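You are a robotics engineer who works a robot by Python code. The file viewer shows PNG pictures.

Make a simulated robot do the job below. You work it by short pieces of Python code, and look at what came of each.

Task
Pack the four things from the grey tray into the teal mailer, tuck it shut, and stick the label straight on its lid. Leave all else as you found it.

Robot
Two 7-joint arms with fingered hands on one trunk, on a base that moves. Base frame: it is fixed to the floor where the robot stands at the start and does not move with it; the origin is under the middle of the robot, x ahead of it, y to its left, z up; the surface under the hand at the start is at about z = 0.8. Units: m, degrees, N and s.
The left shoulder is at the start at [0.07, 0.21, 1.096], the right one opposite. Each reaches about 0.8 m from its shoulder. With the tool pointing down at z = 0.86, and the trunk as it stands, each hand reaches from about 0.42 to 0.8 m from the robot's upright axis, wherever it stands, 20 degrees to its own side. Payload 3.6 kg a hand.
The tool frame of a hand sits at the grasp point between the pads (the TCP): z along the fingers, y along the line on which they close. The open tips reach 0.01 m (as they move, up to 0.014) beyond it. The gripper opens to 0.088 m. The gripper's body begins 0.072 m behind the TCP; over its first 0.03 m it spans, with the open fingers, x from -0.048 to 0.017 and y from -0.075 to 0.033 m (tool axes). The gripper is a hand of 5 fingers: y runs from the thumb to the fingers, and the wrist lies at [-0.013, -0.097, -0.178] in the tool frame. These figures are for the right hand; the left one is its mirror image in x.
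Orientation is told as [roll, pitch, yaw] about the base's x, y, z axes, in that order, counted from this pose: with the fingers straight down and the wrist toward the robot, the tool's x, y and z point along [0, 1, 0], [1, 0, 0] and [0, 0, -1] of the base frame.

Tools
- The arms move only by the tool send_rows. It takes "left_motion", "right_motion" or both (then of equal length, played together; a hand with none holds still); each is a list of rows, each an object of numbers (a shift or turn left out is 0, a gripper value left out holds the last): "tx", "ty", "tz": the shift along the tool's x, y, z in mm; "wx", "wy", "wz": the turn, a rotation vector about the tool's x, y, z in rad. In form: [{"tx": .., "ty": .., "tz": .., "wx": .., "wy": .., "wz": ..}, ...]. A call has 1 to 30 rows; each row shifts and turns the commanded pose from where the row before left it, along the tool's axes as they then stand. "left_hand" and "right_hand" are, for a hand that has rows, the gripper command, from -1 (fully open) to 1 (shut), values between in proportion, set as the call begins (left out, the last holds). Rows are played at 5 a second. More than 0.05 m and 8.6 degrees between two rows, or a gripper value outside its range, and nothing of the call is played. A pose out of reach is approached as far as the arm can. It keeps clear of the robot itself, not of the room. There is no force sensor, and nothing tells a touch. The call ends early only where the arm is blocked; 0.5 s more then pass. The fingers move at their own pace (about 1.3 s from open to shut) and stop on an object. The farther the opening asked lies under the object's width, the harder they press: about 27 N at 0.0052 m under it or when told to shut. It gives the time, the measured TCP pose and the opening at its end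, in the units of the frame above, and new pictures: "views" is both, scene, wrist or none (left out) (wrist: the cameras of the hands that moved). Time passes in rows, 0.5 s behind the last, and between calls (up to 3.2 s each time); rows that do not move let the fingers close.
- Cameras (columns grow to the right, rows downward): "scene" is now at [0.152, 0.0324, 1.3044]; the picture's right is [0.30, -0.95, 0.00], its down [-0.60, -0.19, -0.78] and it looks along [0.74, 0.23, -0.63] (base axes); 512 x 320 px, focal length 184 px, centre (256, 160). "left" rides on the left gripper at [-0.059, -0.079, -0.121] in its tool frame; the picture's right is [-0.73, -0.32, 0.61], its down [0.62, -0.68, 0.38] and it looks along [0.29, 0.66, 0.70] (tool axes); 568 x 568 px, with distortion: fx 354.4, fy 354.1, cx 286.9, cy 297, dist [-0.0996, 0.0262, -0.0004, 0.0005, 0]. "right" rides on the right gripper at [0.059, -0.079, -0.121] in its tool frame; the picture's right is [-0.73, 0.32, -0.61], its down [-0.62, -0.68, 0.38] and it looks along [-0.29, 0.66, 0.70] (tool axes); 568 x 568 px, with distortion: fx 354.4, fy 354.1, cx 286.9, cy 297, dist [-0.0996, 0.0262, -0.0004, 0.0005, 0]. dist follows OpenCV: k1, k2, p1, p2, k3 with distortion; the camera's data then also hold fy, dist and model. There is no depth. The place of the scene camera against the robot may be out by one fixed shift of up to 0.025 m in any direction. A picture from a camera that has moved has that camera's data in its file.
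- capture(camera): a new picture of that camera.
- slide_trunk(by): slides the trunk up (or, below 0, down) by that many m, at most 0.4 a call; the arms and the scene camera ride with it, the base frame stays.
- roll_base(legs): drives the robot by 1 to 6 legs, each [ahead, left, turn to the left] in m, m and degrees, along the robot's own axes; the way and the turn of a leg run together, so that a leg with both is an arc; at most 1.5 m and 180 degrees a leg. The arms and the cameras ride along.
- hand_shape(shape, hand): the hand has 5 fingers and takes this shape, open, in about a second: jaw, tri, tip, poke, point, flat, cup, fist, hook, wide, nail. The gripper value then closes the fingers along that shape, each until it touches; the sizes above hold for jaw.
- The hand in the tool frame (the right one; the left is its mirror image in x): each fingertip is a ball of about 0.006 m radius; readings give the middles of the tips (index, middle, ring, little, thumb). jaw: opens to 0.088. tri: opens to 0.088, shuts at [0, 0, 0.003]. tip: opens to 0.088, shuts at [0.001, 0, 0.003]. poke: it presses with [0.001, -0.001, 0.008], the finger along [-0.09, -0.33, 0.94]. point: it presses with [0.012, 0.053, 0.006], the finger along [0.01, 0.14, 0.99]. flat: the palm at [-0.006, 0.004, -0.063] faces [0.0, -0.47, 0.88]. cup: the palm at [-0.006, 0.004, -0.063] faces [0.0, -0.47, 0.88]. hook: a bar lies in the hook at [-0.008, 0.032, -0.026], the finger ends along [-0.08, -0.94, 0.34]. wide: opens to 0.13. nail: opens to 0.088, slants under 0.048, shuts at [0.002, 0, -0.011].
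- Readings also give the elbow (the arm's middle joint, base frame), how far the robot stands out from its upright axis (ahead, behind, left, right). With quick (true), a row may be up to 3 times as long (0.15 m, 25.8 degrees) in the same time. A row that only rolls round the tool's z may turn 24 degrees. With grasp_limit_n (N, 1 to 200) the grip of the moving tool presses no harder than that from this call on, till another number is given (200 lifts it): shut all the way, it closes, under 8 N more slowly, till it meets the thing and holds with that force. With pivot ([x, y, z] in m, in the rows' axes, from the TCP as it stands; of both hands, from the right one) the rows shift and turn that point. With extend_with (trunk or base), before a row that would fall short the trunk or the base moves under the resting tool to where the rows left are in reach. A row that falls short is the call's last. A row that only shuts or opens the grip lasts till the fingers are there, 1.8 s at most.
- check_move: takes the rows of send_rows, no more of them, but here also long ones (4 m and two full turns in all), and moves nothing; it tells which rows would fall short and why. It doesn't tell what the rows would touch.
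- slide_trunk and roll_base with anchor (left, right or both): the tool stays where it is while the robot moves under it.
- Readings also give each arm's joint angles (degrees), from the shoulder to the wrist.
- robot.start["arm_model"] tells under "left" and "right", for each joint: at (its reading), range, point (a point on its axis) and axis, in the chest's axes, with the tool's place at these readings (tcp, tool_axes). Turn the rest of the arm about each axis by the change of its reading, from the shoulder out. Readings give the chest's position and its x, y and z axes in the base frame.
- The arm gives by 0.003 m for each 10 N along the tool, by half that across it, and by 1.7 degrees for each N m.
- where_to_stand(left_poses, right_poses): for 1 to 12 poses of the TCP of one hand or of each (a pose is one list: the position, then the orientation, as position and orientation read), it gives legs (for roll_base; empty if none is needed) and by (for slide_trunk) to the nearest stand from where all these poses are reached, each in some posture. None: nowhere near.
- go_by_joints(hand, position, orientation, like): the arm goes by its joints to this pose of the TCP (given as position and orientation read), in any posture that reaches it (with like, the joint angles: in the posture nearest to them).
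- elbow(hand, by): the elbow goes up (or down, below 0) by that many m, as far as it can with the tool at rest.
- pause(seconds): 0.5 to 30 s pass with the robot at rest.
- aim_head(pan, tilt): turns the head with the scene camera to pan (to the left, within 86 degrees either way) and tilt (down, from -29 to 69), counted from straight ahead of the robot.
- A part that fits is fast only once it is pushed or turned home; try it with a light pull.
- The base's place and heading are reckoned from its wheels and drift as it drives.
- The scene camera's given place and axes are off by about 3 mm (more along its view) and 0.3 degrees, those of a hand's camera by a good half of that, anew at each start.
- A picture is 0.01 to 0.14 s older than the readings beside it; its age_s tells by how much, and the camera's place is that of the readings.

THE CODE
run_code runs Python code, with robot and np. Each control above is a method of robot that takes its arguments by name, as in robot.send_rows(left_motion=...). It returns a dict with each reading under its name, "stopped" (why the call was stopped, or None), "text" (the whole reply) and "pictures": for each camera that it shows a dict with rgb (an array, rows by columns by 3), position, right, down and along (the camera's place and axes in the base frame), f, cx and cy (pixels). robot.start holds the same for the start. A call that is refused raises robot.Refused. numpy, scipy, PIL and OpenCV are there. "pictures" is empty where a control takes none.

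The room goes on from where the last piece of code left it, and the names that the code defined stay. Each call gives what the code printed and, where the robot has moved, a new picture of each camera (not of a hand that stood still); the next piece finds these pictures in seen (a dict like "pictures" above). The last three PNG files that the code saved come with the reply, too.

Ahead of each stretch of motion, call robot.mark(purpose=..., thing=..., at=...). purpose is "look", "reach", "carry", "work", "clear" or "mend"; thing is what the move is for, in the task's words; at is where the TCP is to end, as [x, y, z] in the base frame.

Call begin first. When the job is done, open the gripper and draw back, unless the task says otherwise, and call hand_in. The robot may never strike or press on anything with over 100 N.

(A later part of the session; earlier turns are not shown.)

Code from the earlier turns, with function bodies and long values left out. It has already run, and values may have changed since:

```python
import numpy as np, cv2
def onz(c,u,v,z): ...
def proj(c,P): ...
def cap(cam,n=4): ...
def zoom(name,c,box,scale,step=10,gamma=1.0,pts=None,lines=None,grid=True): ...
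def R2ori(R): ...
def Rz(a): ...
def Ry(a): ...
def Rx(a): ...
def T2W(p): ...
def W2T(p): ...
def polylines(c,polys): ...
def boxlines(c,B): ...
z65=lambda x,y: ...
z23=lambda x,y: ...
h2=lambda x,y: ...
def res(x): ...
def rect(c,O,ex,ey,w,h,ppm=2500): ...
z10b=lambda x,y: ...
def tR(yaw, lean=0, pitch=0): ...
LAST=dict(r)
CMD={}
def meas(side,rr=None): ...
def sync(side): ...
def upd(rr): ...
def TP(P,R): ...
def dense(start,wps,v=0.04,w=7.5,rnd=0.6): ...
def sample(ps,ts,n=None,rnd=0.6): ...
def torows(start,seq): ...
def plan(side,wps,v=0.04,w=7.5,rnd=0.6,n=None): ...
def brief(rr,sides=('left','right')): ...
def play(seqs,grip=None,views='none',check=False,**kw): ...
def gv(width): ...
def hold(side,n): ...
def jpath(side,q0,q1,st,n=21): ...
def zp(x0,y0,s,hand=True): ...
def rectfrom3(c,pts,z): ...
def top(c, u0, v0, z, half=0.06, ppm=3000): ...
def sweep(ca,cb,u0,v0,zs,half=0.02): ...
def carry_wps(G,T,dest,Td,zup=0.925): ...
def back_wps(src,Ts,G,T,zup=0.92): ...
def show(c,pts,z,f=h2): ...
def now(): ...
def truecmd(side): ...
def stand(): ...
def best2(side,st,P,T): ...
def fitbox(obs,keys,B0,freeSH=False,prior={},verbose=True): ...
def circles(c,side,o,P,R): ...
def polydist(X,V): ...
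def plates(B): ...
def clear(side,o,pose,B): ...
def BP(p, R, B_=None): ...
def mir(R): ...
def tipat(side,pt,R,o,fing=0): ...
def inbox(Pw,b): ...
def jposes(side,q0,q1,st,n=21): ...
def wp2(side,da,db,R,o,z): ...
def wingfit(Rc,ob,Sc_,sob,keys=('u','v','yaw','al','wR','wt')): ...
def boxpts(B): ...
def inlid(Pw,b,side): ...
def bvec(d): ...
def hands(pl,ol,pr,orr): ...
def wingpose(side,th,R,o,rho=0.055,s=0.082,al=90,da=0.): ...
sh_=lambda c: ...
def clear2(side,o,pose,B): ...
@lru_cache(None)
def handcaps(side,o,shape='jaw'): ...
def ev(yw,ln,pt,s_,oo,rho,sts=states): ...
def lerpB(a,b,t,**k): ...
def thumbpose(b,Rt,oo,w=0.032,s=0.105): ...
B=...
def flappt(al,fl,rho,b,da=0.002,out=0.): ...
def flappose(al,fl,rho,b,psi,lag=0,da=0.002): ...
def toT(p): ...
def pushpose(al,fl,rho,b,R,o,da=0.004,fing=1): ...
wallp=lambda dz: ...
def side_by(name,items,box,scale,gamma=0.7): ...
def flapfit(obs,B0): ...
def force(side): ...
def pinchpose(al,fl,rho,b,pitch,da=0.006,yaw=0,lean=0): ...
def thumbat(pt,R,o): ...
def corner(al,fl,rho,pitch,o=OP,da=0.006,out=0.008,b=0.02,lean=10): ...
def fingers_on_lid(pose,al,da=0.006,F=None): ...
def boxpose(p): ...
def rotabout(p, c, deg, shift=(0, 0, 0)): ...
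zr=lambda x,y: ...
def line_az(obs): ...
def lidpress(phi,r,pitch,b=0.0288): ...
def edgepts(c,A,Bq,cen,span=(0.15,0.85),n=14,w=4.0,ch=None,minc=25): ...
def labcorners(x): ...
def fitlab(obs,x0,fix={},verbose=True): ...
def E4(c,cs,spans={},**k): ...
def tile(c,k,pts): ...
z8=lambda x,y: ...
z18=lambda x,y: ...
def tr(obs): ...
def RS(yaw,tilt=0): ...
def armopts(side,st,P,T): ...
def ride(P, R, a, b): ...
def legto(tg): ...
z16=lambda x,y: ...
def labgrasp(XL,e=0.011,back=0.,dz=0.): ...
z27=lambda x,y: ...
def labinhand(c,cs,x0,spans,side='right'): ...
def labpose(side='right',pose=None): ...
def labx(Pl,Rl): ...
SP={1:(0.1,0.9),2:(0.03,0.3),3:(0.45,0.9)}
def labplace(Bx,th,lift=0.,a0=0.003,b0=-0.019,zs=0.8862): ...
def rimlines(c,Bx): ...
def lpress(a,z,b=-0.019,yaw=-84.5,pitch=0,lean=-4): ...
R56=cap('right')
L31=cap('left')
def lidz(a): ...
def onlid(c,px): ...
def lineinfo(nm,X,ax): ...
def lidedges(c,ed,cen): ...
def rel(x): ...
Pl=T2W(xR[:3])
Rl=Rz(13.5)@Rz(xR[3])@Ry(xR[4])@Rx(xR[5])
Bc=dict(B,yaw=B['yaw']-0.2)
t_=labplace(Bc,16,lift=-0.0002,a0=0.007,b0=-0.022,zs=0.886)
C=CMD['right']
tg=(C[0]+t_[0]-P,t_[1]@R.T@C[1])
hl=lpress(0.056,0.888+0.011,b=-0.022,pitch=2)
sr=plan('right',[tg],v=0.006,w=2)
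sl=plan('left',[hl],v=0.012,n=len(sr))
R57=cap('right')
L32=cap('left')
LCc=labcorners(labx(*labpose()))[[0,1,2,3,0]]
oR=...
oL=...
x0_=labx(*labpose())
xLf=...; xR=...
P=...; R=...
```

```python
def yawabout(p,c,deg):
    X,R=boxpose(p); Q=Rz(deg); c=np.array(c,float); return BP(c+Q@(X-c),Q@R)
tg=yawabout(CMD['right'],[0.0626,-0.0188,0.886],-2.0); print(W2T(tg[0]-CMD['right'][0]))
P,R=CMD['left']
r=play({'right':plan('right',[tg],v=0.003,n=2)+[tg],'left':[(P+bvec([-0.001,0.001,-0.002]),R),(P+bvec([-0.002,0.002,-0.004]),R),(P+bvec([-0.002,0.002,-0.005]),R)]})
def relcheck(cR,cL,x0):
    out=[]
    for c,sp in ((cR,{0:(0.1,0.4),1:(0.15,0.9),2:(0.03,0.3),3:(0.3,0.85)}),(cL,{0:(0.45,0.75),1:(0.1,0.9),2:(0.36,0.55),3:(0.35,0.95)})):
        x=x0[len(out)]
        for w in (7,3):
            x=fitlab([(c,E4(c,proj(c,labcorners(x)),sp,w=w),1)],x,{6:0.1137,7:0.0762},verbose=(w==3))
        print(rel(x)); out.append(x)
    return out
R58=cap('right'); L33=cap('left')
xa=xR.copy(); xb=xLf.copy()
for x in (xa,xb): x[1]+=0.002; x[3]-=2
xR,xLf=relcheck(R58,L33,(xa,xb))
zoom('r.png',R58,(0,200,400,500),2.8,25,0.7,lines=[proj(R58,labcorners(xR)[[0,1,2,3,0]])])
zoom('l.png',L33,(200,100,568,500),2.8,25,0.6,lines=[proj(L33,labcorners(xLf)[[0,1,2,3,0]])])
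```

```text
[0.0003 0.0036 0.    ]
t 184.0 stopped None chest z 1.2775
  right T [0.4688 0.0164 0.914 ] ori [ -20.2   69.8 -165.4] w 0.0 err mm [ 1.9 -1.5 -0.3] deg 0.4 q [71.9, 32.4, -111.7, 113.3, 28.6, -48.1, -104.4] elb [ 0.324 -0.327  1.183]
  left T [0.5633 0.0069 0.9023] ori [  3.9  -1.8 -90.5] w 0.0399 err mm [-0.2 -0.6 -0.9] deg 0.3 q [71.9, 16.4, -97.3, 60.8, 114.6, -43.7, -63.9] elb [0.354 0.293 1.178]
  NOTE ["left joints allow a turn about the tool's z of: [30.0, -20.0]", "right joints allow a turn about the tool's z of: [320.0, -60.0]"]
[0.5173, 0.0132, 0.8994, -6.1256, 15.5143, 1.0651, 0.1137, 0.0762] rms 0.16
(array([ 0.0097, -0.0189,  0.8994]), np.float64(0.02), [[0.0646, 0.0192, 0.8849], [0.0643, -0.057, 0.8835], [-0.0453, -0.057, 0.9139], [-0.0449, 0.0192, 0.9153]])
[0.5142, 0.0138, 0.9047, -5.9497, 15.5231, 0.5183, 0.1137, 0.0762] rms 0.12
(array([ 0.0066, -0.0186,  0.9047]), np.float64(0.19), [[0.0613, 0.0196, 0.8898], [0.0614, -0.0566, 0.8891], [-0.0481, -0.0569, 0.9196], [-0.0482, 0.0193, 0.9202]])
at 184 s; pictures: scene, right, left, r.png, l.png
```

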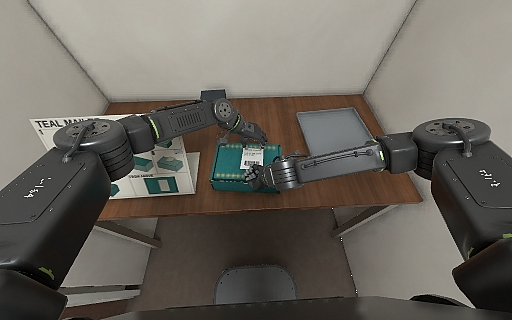

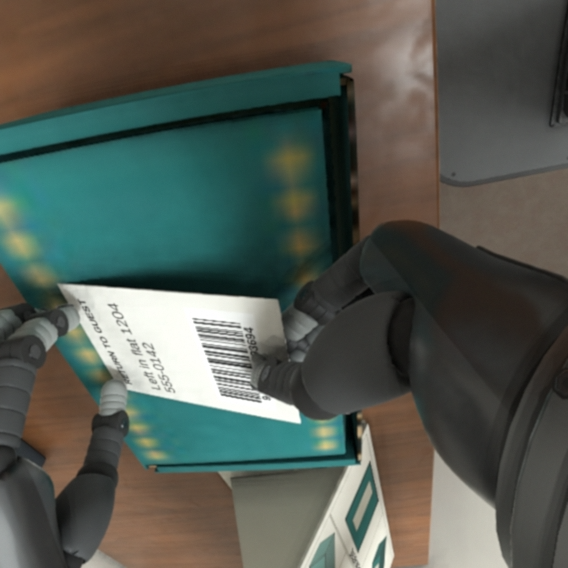

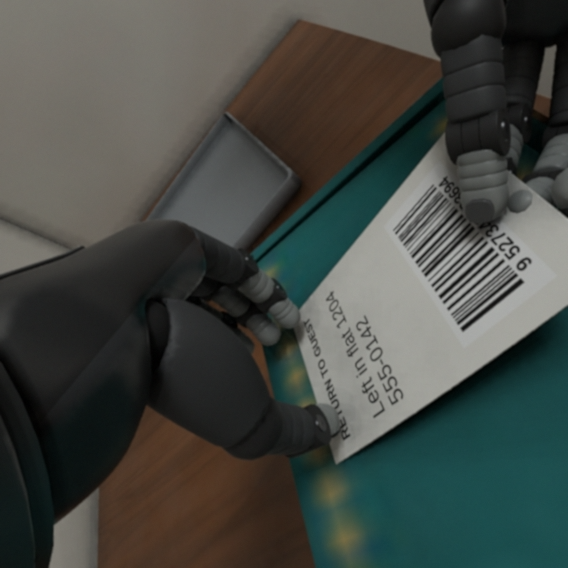

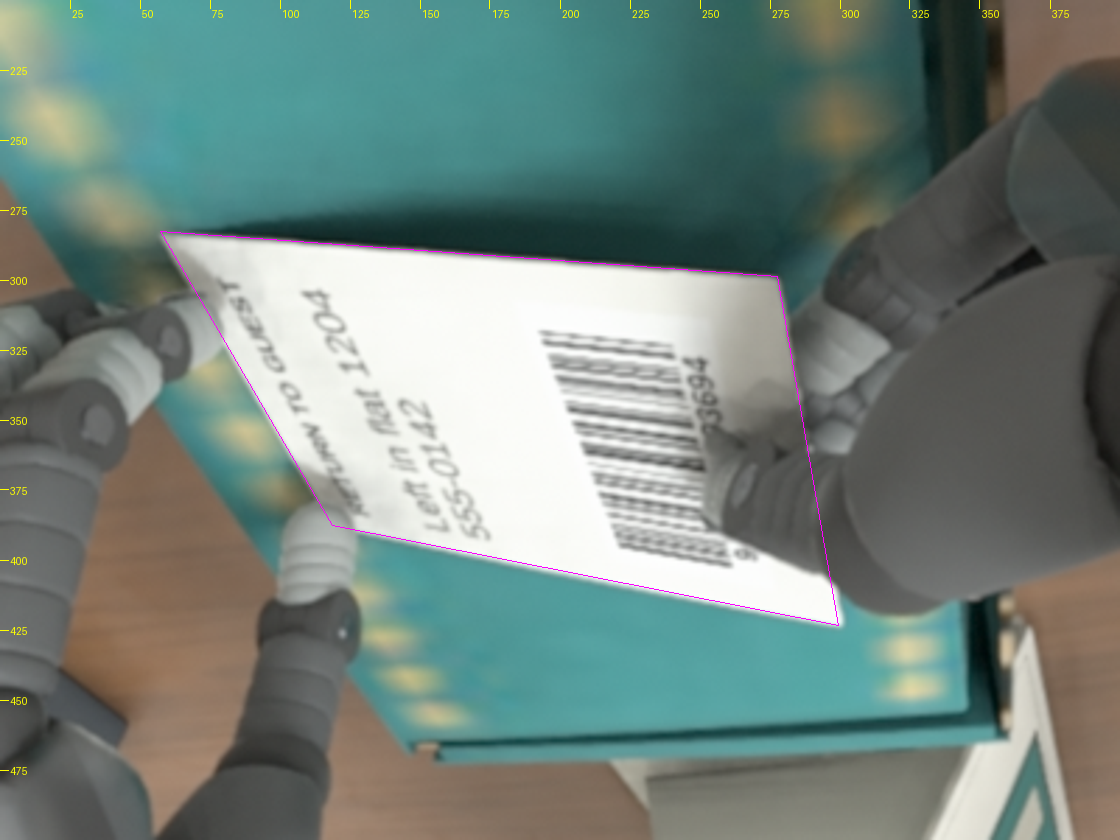

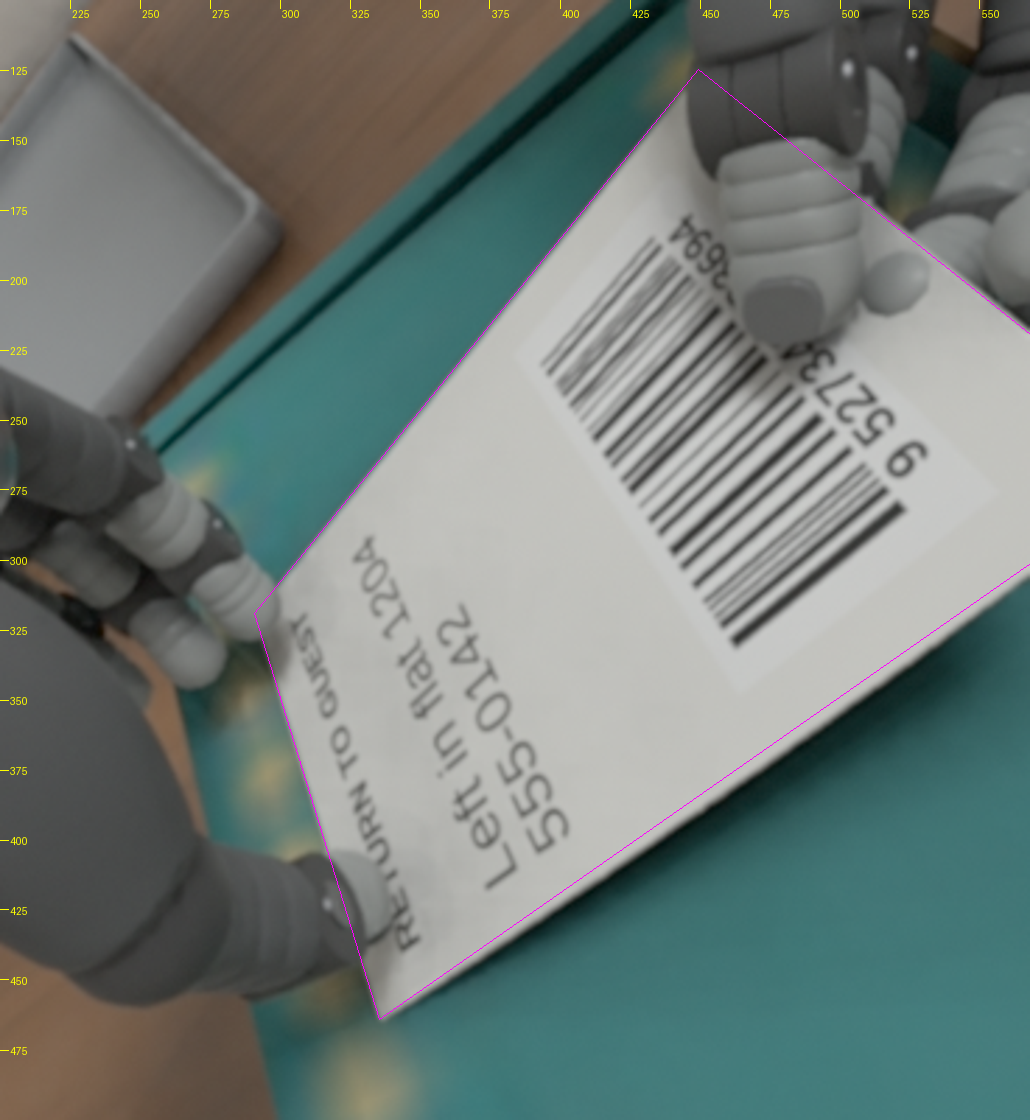

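```python
P,R=CMD['left']
robot.mark(purpose='work',thing='pin the label on the lid',at=[float(x) for x in P+[0,0,-0.0075]])
r=play({'left':[(P+[0,0,-0.003],R),(P+[0,0,-0.006],R),(P+[0,0,-0.0075],R)]})
print(force('left')); Pm,Rm=meas('left'); print([inbox(Pm+Rm@np.array(f),B).round(4).tolist() for f in LAST['left_fingertips']])
R59=cap('right'); L34=cap('left')
xR,xLf=relcheck(R59,L34,(xR,xLf))
zoom('r.png',R59,(0,200,400,500),2.8,25,0.7,lines=[proj(R59,labcorners(xR)[[0,1,2,3,0]])])
zoom('l.png',L34,(200,100,568,500),2.8,25,0.6,lines=[proj(L34,labcorners(xLf)[[0,1,2,3,0]])])
```

```text
t 184.9 stopped None chest z 1.2774
  left T [0.5628 0.0069 0.8992] ori [  4.   -1.7 -90.4] w 0.04 err mm [-0.7 -0.5  3.5] deg 0.4 q [71.3, 15.9, -97.2, 59.8, 114.5, -43.8, -64.4] elb [0.354 0.285 1.176]
  NOTE ["left joints allow a turn about the tool's z of: [30.0, -20.0]"]
(array([-0.9, -0.2,  3.6]), array([-5. , -1.8, 11.8]))
[[0.0532, -0.0468, 0.8961], [0.0668, -0.045, 0.897], [0.0812, -0.0452, 0.9009], [0.0927, -0.0443, 0.9131], [0.0534, 0.0061, 0.8963]]
[0.5168, 0.0129, 0.8996, -6.151, 15.7653, 0.3838, 0.1137, 0.0762] rms 0.12
(array([ 0.0093, -0.0192,  0.8996]), np.float64(-0.01), [[0.0641, 0.0189, 0.8844], [0.0639, -0.0573, 0.8839], [-0.0455, -0.0573, 0.9148], [-0.0454, 0.0189, 0.9152]])
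[0.5156, 0.0146, 0.9039, -5.8545, 15.4112, 0.1035, 0.1137, 0.0762] rms 0.15
(array([ 0.0078, -0.0177,  0.9039]), np.float64(0.29), [[0.0625, 0.0207, 0.8888], [0.0628, -0.0555, 0.8887], [-0.0468, -0.056, 0.9189], [-0.0472, 0.0202, 0.9191]])
at 185 s; pictures: scene, left, r.png, l.png
```

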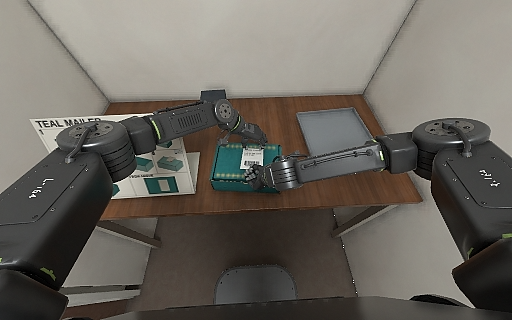

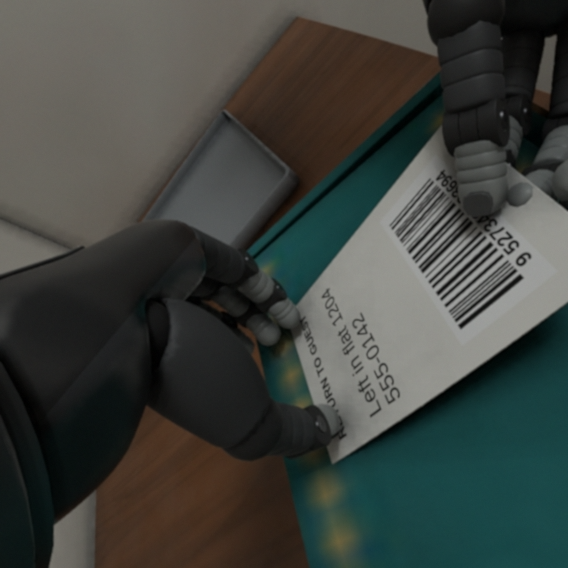

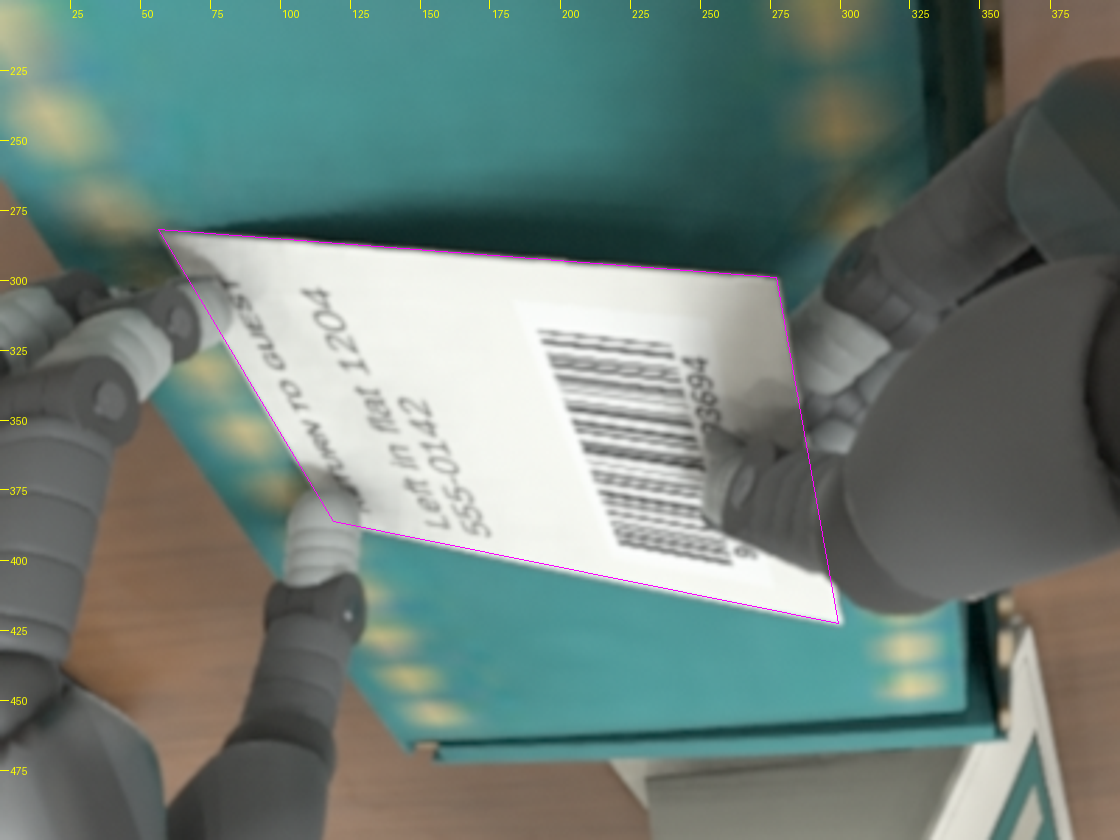

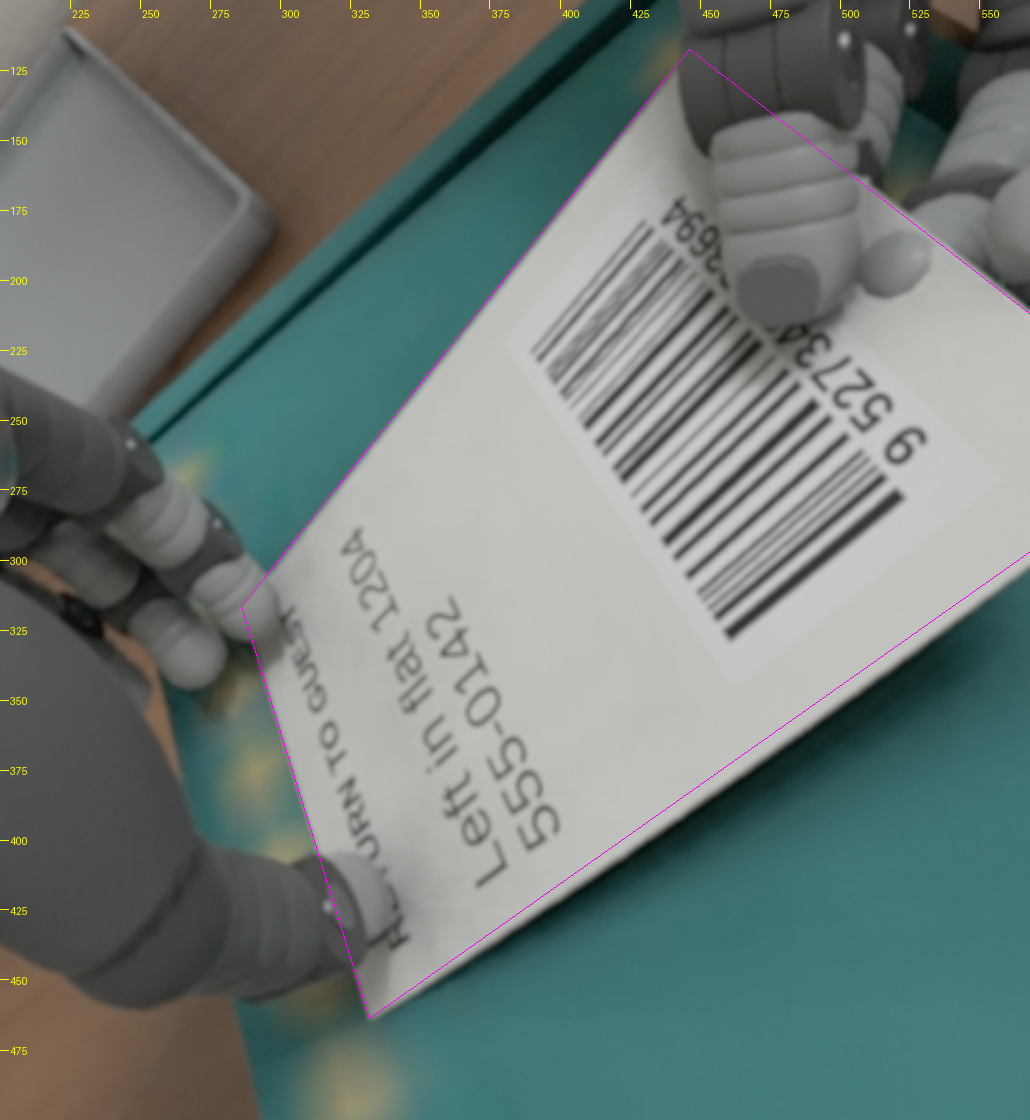

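```python
P,R=CMD['right']
wr=[(P+bvec([0,0,0.003]),R,0.003),(P+bvec([-0.028,0,0.004]),R,0.014),(P+bvec([-0.035,-0.04,0.025]),R),(T2W([0.455,-0.16,0.965]),R)]
sr=plan('right',wr,v=0.035,rnd=0.5)
Pl,Rl=CMD['left']; sl=[(Pl,Rl)]*2+[(Pl+[0,0,-0.0005],Rl)]+[(Pl+[0,0,-0.0012],Rl)]*(len(sr)-3)
print(len(sr),[inbox(p[0],B).round(3).tolist() for p in sr])
rr=play({'right':sr,'left':sl},check=True)
robot.mark(purpose='clear',thing='the label (right hand lets go)',at=[float(x) for x in sr[-1][0]])
r=play({'right':sr,'left':sl},grip={'right':gv(0.014)})
print(force('left')); Pm,Rm=meas('left'); print([inbox(Pm+Rm@np.array(f),B).round(4).tolist() for f in LAST['left_fingertips']])
R60=cap('right'); L35=cap('left'); S38=cap('scene')
zoom('r.png',R60,(0,0,568,568),1.8,50,0.7)
zoom('l.png',L35,(200,100,568,500),2.8,25,0.6)
zoom('s.png',S38,(200,115,300,200),10,10,0.7)
```

```text
11 [[-0.041, -0.02, 0.915], [-0.043, -0.02, 0.917], [-0.053, -0.02, 0.918], [-0.065, -0.023, 0.92], [-0.073, -0.043, 0.931], [-0.071, -0.074, 0.941], [-0.062, -0.105, 0.948], [-0.052, -0.136, 0.954], [-0.043, -0.168, 0.959], [-0.035, -0.192, 0.964], [-0.034, -0.198, 0.965]]
{'right': 11, 'left': 11} every row is in reach
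left fingertips at the last pose, as now bent (base frame): [[0.547, 0.112, 0.892], [0.561, 0.115, 0.893], [0.575, 0.117, 0.897], [0.587, 0.119, 0.908], [0.54, 0.165, 0.891]]
right fingertips at the last pose, as now bent (base frame): [[0.487, -0.051, 0.958], [0.476, -0.042, 0.961], [0.466, -0.035, 0.968], [0.45, -0.033, 0.971], [0.485, -0.047, 0.968]]
t 188.5 stopped None chest z 1.2773
  right T [ 0.4561 -0.162   0.9649] ori [ -20.3   69.9 -165.7] w 0.0139 err mm [ 1.1 -2.  -0.1] deg 0.3 q [88.8, 66.7, -123.7, 125.8, 44.5, -32.0, -130.6] elb [ 0.214 -0.458  1.257]
  left T [0.5637 0.0081 0.8954] ori [  4.   -1.7 -90.5] w 0.04 err mm [0.2 0.7 0.9] deg 0.3 q [70.9, 15.7, -97.0, 59.3, 114.5, -43.8, -64.9] elb [0.356 0.287 1.173]
  NOTE ["left joints allow a turn about the tool's z of: [30.0, -20.0]", "right joints allow a turn about the tool's z of: [20.0, -110.0]"]
(array([-0.1,  1.1,  0.7]), array([-0.6,  7.1,  2.4]))
[[0.0539, -0.0454, 0.8923], [0.0676, -0.0437, 0.8932], [0.0819, -0.0439, 0.8971], [0.0935, -0.043, 0.9093], [0.0544, 0.0075, 0.8914]]
at 188 s; pictures: scene, right, left, r.png, l.png, s.png
```

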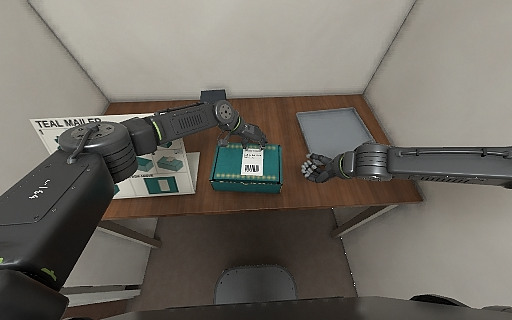

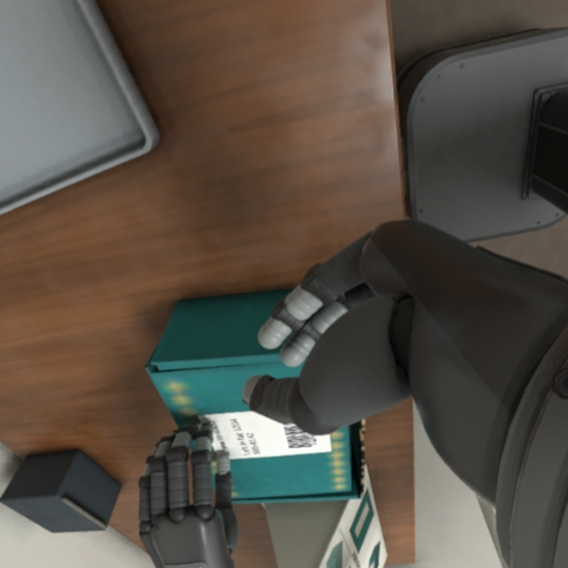

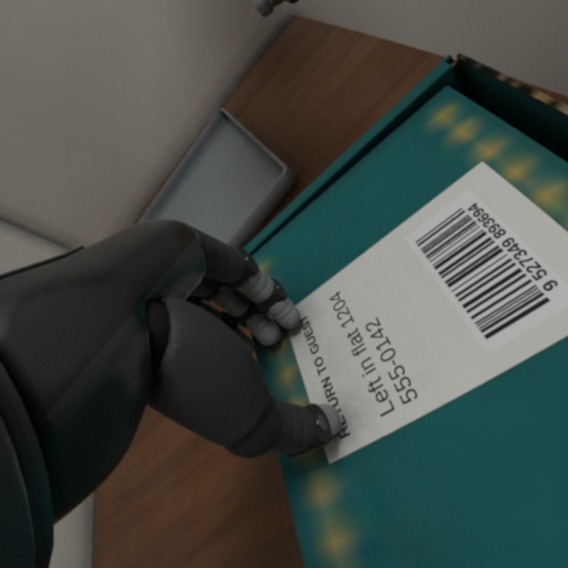

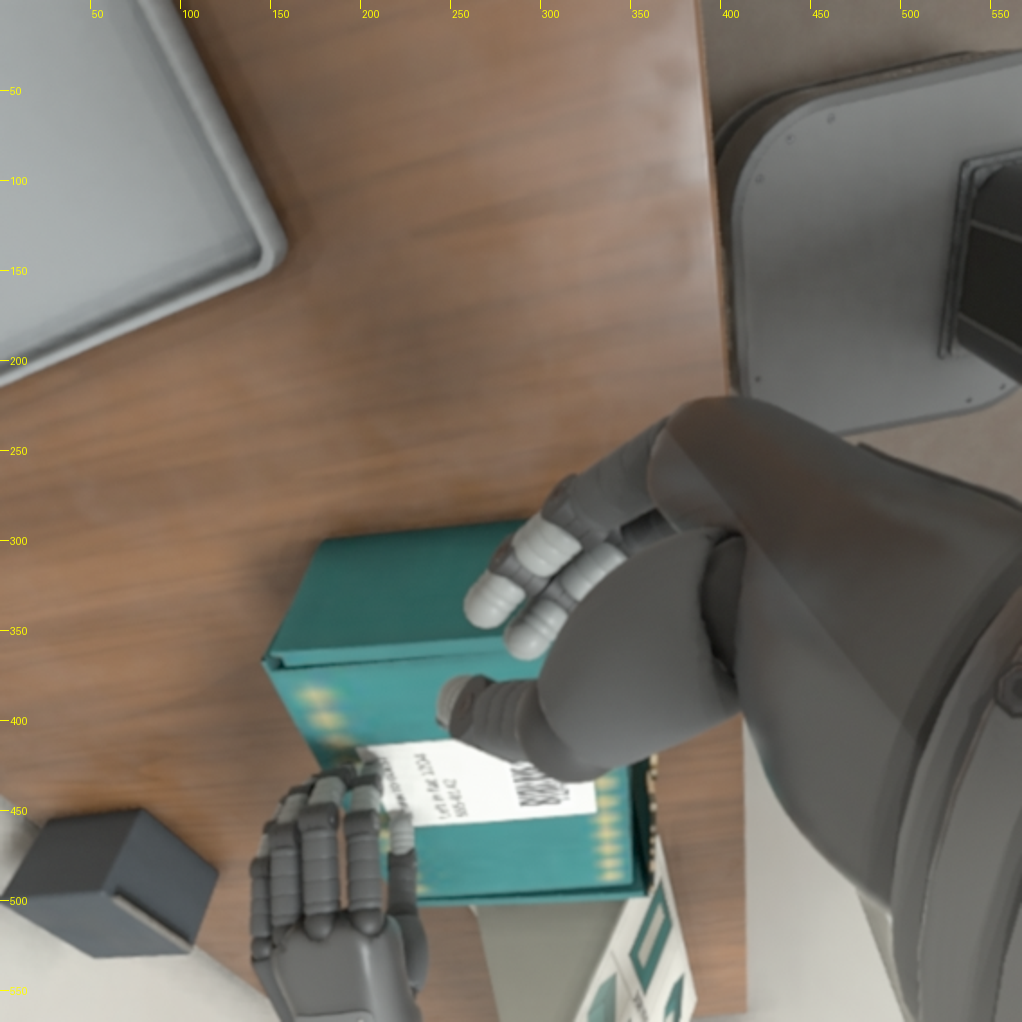

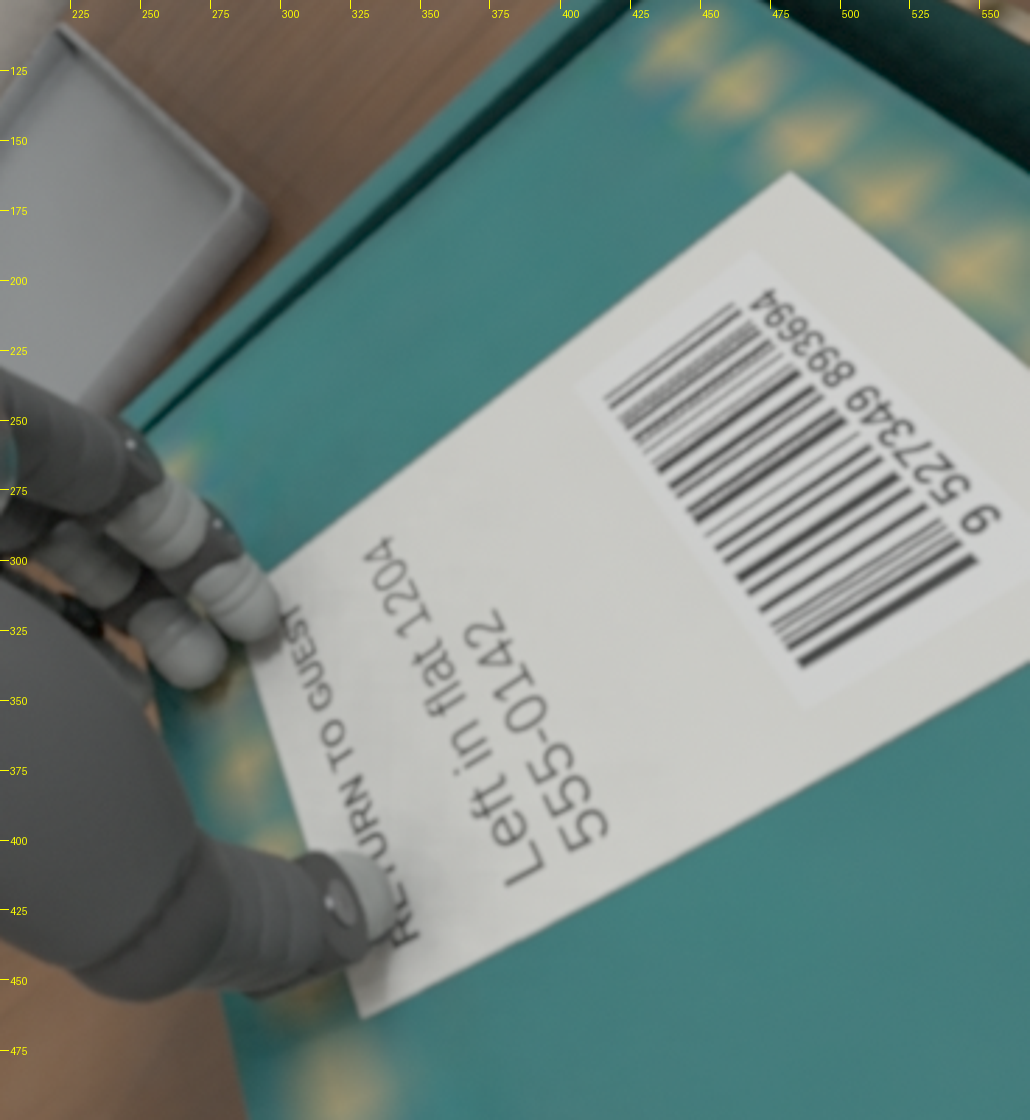

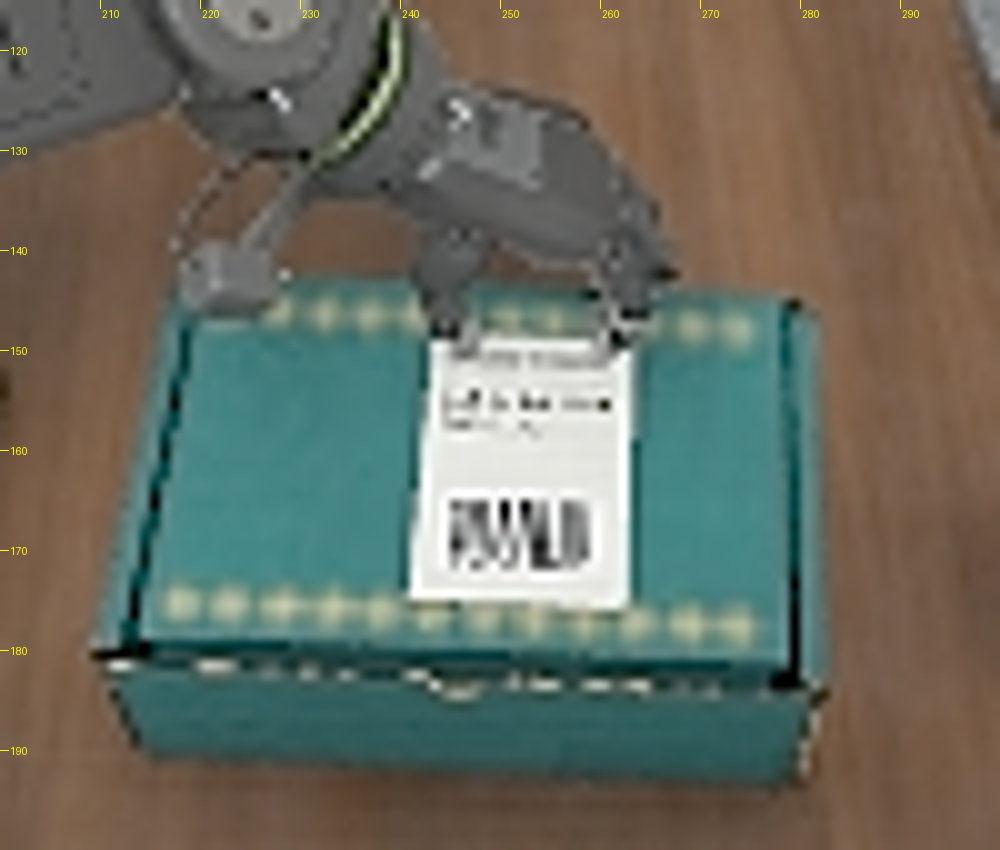

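```python
z28=lambda x,y:(200+x/2.8-0.5,100+y/2.8-0.5)
def flatcheck(c,cs,sp):
    E=E4(c,cs,sp,w=3)
    for e,nm,ax in((0,'far',1),(1,'right',0),(2,'near',1),(3,'left',0)):
        if len(E.get(e,[]))>4: lineinfo('label '+nm,[onlid(c,p) for p in E[e]],ax)
    return fitlab([(c,E,1)],np.array([0.516,0.013,0.886,-6,0,0,0.1137,0.0762]),{6:0.1137,7:0.0762})
xf=flatcheck(L35,[z28(362,1021),z28(232,602),z28(791,170),z28(1250,542)],{0:(0.45,0.85),1:(0.12,0.9),2:(0.05,0.5),3:(0.3,0.95)}); print(rel(xf))
lidedges(L35,dict(right=((510,508),(885,178),0),front=((905,176),(1130,320),1),back=((560,930),(612,1130),1)),(900,700))
```

```text
label far offset 0.0627 deg 0.73 14
   label right offset -0.0584 deg 0.2 14
   label near offset -0.0529 deg 0.45 14
   label left offset 0.0191 deg 0.48 14
[0.5122, 0.0143, 0.8868, -5.5722, -1.6736, -0.0763, 0.1137, 0.0762] rms 0.08
(array([ 0.0045, -0.0184,  0.8868]), np.float64(0.57), [[0.061, 0.0203, 0.8884], [0.0617, -0.0559, 0.8885], [-0.0519, -0.057, 0.8852], [-0.0527, 0.0192, 0.8851]])
   right offset -0.1147 deg -0.23 24
   front offset -0.0703 deg 0.11 24
   back offset 0.0869 deg 1.01 18
at 188 s; pictures: none, as the robot has not moved
```

```python
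P0,R0_=CMD['left']
def at(da,dz): return (P0+bvec([da,0,dz+da*0.029]),R0_)
robot.mark(purpose='work',thing='press the label onto the lid',at=[float(x) for x in at(-0.092,-0.003)[0]])
s=[at(0,-0.002),at(0,-0.0035),at(0,-0.0035),at(0,-0.0035),at(0,0.002),at(-0.004,0.009)]
r=play({'left':s})
s=[at(-0.022,0.011),at(-0.042,0.009),at(-0.05,0.004),at(-0.05,0.0),at(-0.05,-0.0035),at(-0.05,-0.0035)]
r=play({'left':s},grip={'left':gv(0.012)},grasp_limit_n=200); print(force('left'))
Pm,Rm=meas('left'); print([inbox(Pm+Rm@np.array(f),B).round(4).tolist() for f in LAST['left_fingertips']])
L36=cap('left')
zoom('l.png',L36,(150,50,568,568),2,50,0.6)
```

```text
t 190.2 stopped None chest z 1.2772
  left T [0.5587 0.0067 0.9034] ori [  3.8  -1.8 -90.5] w 0.04 err mm [-0.8 -1.2  0.1] deg 0.3 q [71.7, 17.2, -97.3, 62.8, 113.2, -43.2, -62.4] elb [0.356 0.3   1.178]
  NOTE ["left joints allow a turn about the tool's z of: [40.0, -20.0]"]
t 192.0 stopped None chest z 1.2756
  left T [0.5142 0.0126 0.8931] ori [  3.9  -2.  -90.5] w 0.011 err mm [ 0.5 -0.2  3.6] deg 0.2 q [72.8, 23.1, -102.7, 76.9, 108.0, -35.7, -53.2] elb [0.348 0.328 1.184]
  NOTE ["left joints allow a turn about the tool's z of: [60.0, -10.0]"]
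(array([0.2, 0.6, 3.9]), array([ 2.5,  3.2, 13.1]))
[[0.0027, -0.0299, 0.8904], [0.0168, -0.0315, 0.8911], [0.0299, -0.029, 0.8946], [0.0428, -0.0302, 0.9052], [0.0059, -0.0114, 0.8921]]
at 192 s; pictures: scene, left, l.png
```

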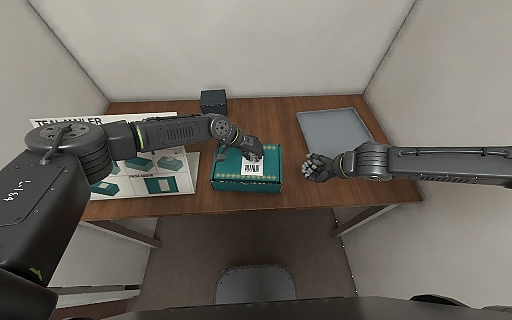

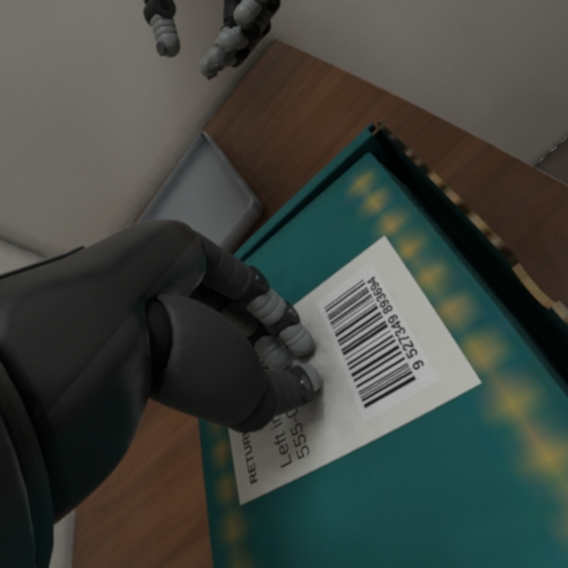

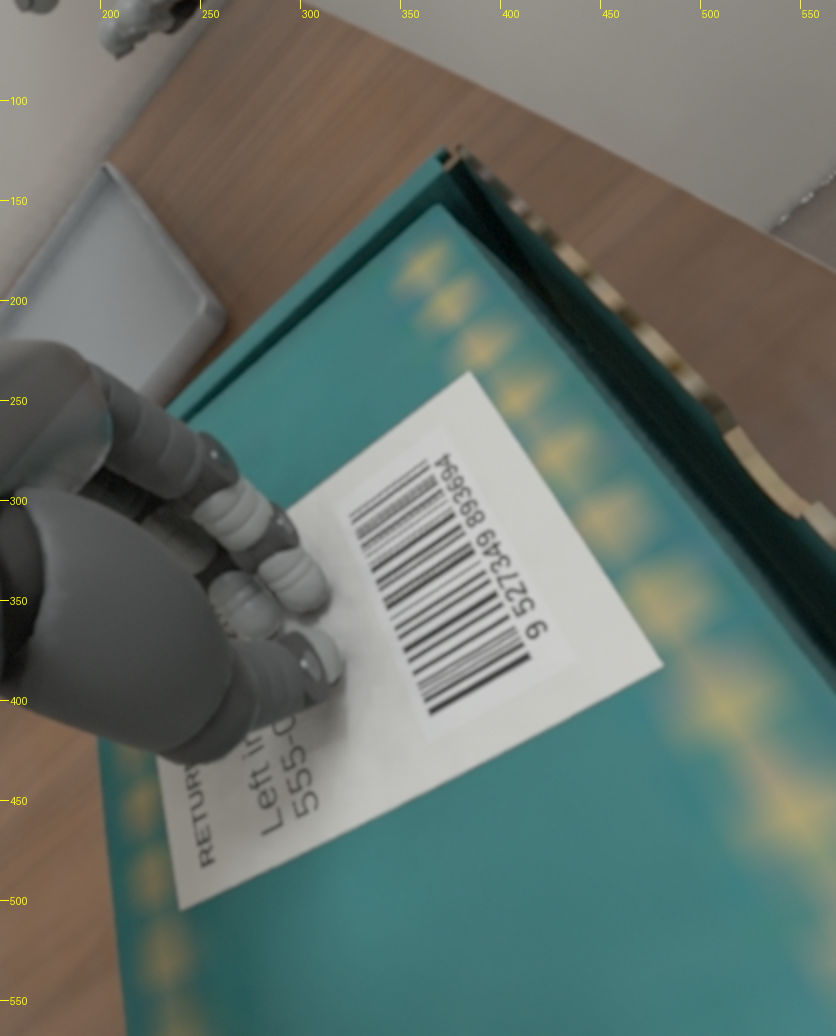

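```python
s=[at(-0.05,-0.006),at(-0.05,-0.006),at(-0.05,-0.006),at(-0.05,0.001),at(-0.054,0.009)]
r=play({'left':s})
s=[at(-0.072,0.011),at(-0.089,0.009),at(-0.095,0.004),at(-0.095,0.0),at(-0.095,-0.0045),at(-0.095,-0.0045),at(-0.095,-0.0045)]
r=play({'left':s},grip={'left':gv(0.04)}); print(force('left'))
Pm,Rm=meas('left'); print([inbox(Pm+Rm@np.array(f),B).round(4).tolist() for f in LAST['left_fingertips']])
L37=cap('left')
zoom('l.png',L37,(100,50,568,568),2,50,0.6)
```

```text
t 193.7 stopped None chest z 1.276
  left T [0.5116 0.0132 0.9021] ori [  3.9  -1.8 -90.5] w 0.0114 err mm [ 1.8 -0.   0.2] deg 0.3 q [75.0, 23.9, -104.7, 79.5, 108.1, -34.7, -51.1] elb [0.35  0.33  1.193]
  NOTE ["left joints allow a turn about the tool's z of: [60.0, -10.0]"]
t 195.2 stopped None chest z 1.2779
  left T [0.4692 0.0169 0.8919] ori [  3.9  -1.5 -90.5] w 0.0391 err mm [ 0.2 -0.7  4.7] deg 0.5 q [76.7, 27.0, -110.5, 89.5, 100.2, -28.4, -40.8] elb [0.346 0.347 1.201]
  NOTE ["left joints allow a turn about the tool's z of: [110.0, 0.0]"]
(array([ 0.4, -0.1,  4.9]), array([ 3.7, -1. , 16.5]))
[[-0.0406, -0.046, 0.8887], [-0.0271, -0.0452, 0.8906], [-0.0132, -0.0439, 0.8944], [-0.0004, -0.044, 0.9052], [-0.041, 0.0059, 0.8897]]
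at 195 s; pictures: scene, left, l.png
```

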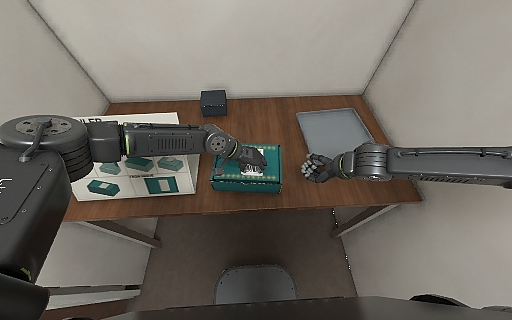

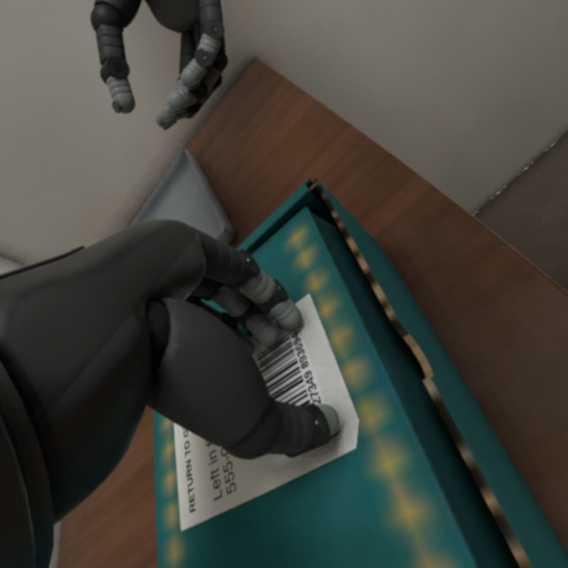

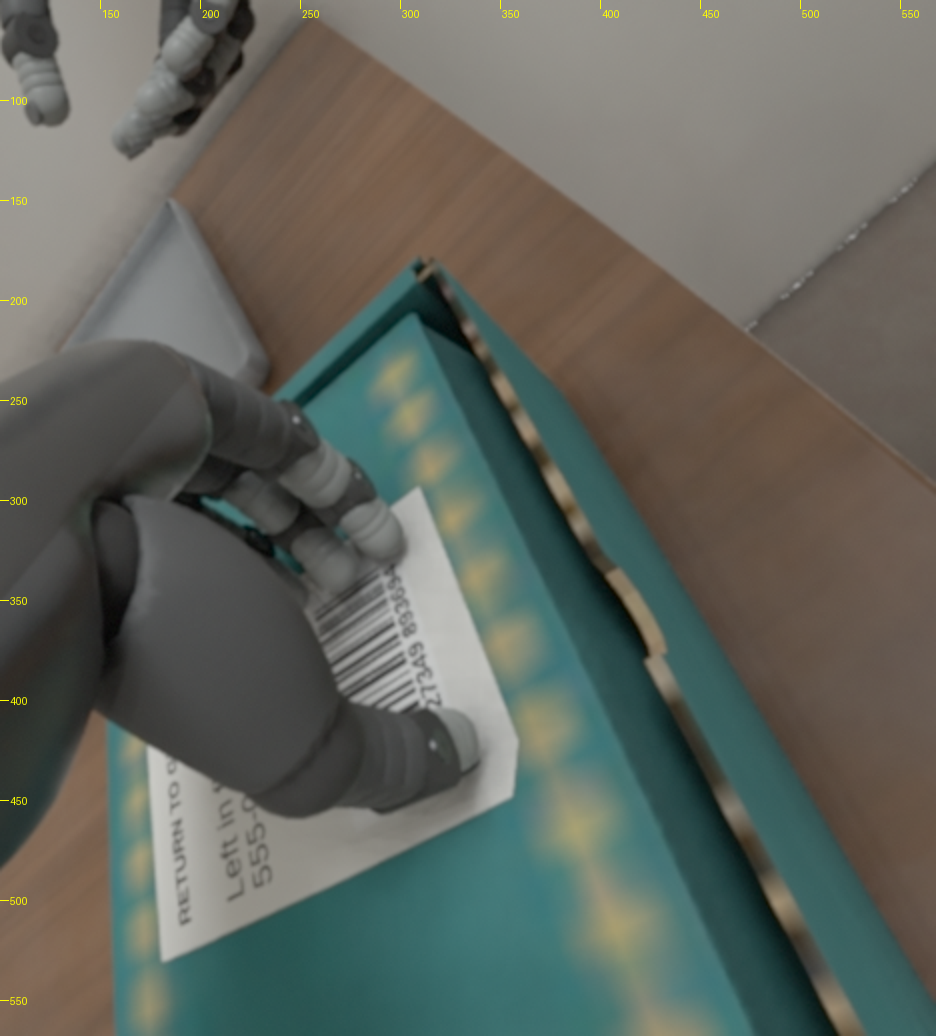

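```python
P,R=CMD['left']
endL=TP(np.array([0.43,0.15,0.99]),tR(-62,0,4))
robot.mark(purpose='clear',thing='the labelled teal mailer',at=[float(x) for x in endL[0]])
r=play({'left':plan('left',[(P+[0,0,0.02],R,0.012),(P+T2W([0.0,0.04,0.05]),R)],v=0.025,rnd=0.4)})
L38=cap('left',8); S39=cap('scene',8); R61=cap('right',8)
zoom('l.png',L38,(100,50,568,568),2.2,50,0.6)
zoom('s.png',S39,(200,115,300,200),10,10,0.7)
zoom('r.png',R61,(130,280,400,520),4,25,0.7)
```

```text
t 197.1 stopped None chest z 1.2794
  left T [0.4702 0.058  0.9373] ori [  3.8  -1.8 -90.4] w 0.0399 err mm [1.2 0.4 0.1] deg 0.4 q [81.1, 35.9, -108.6, 97.5, 103.1, -32.6, -43.0] elb [0.331 0.392 1.231]
  NOTE ["left joints allow a turn about the tool's z of: [140.0, -10.0]"]
at 197 s; pictures: scene, left, l.png, s.png, r.png
```

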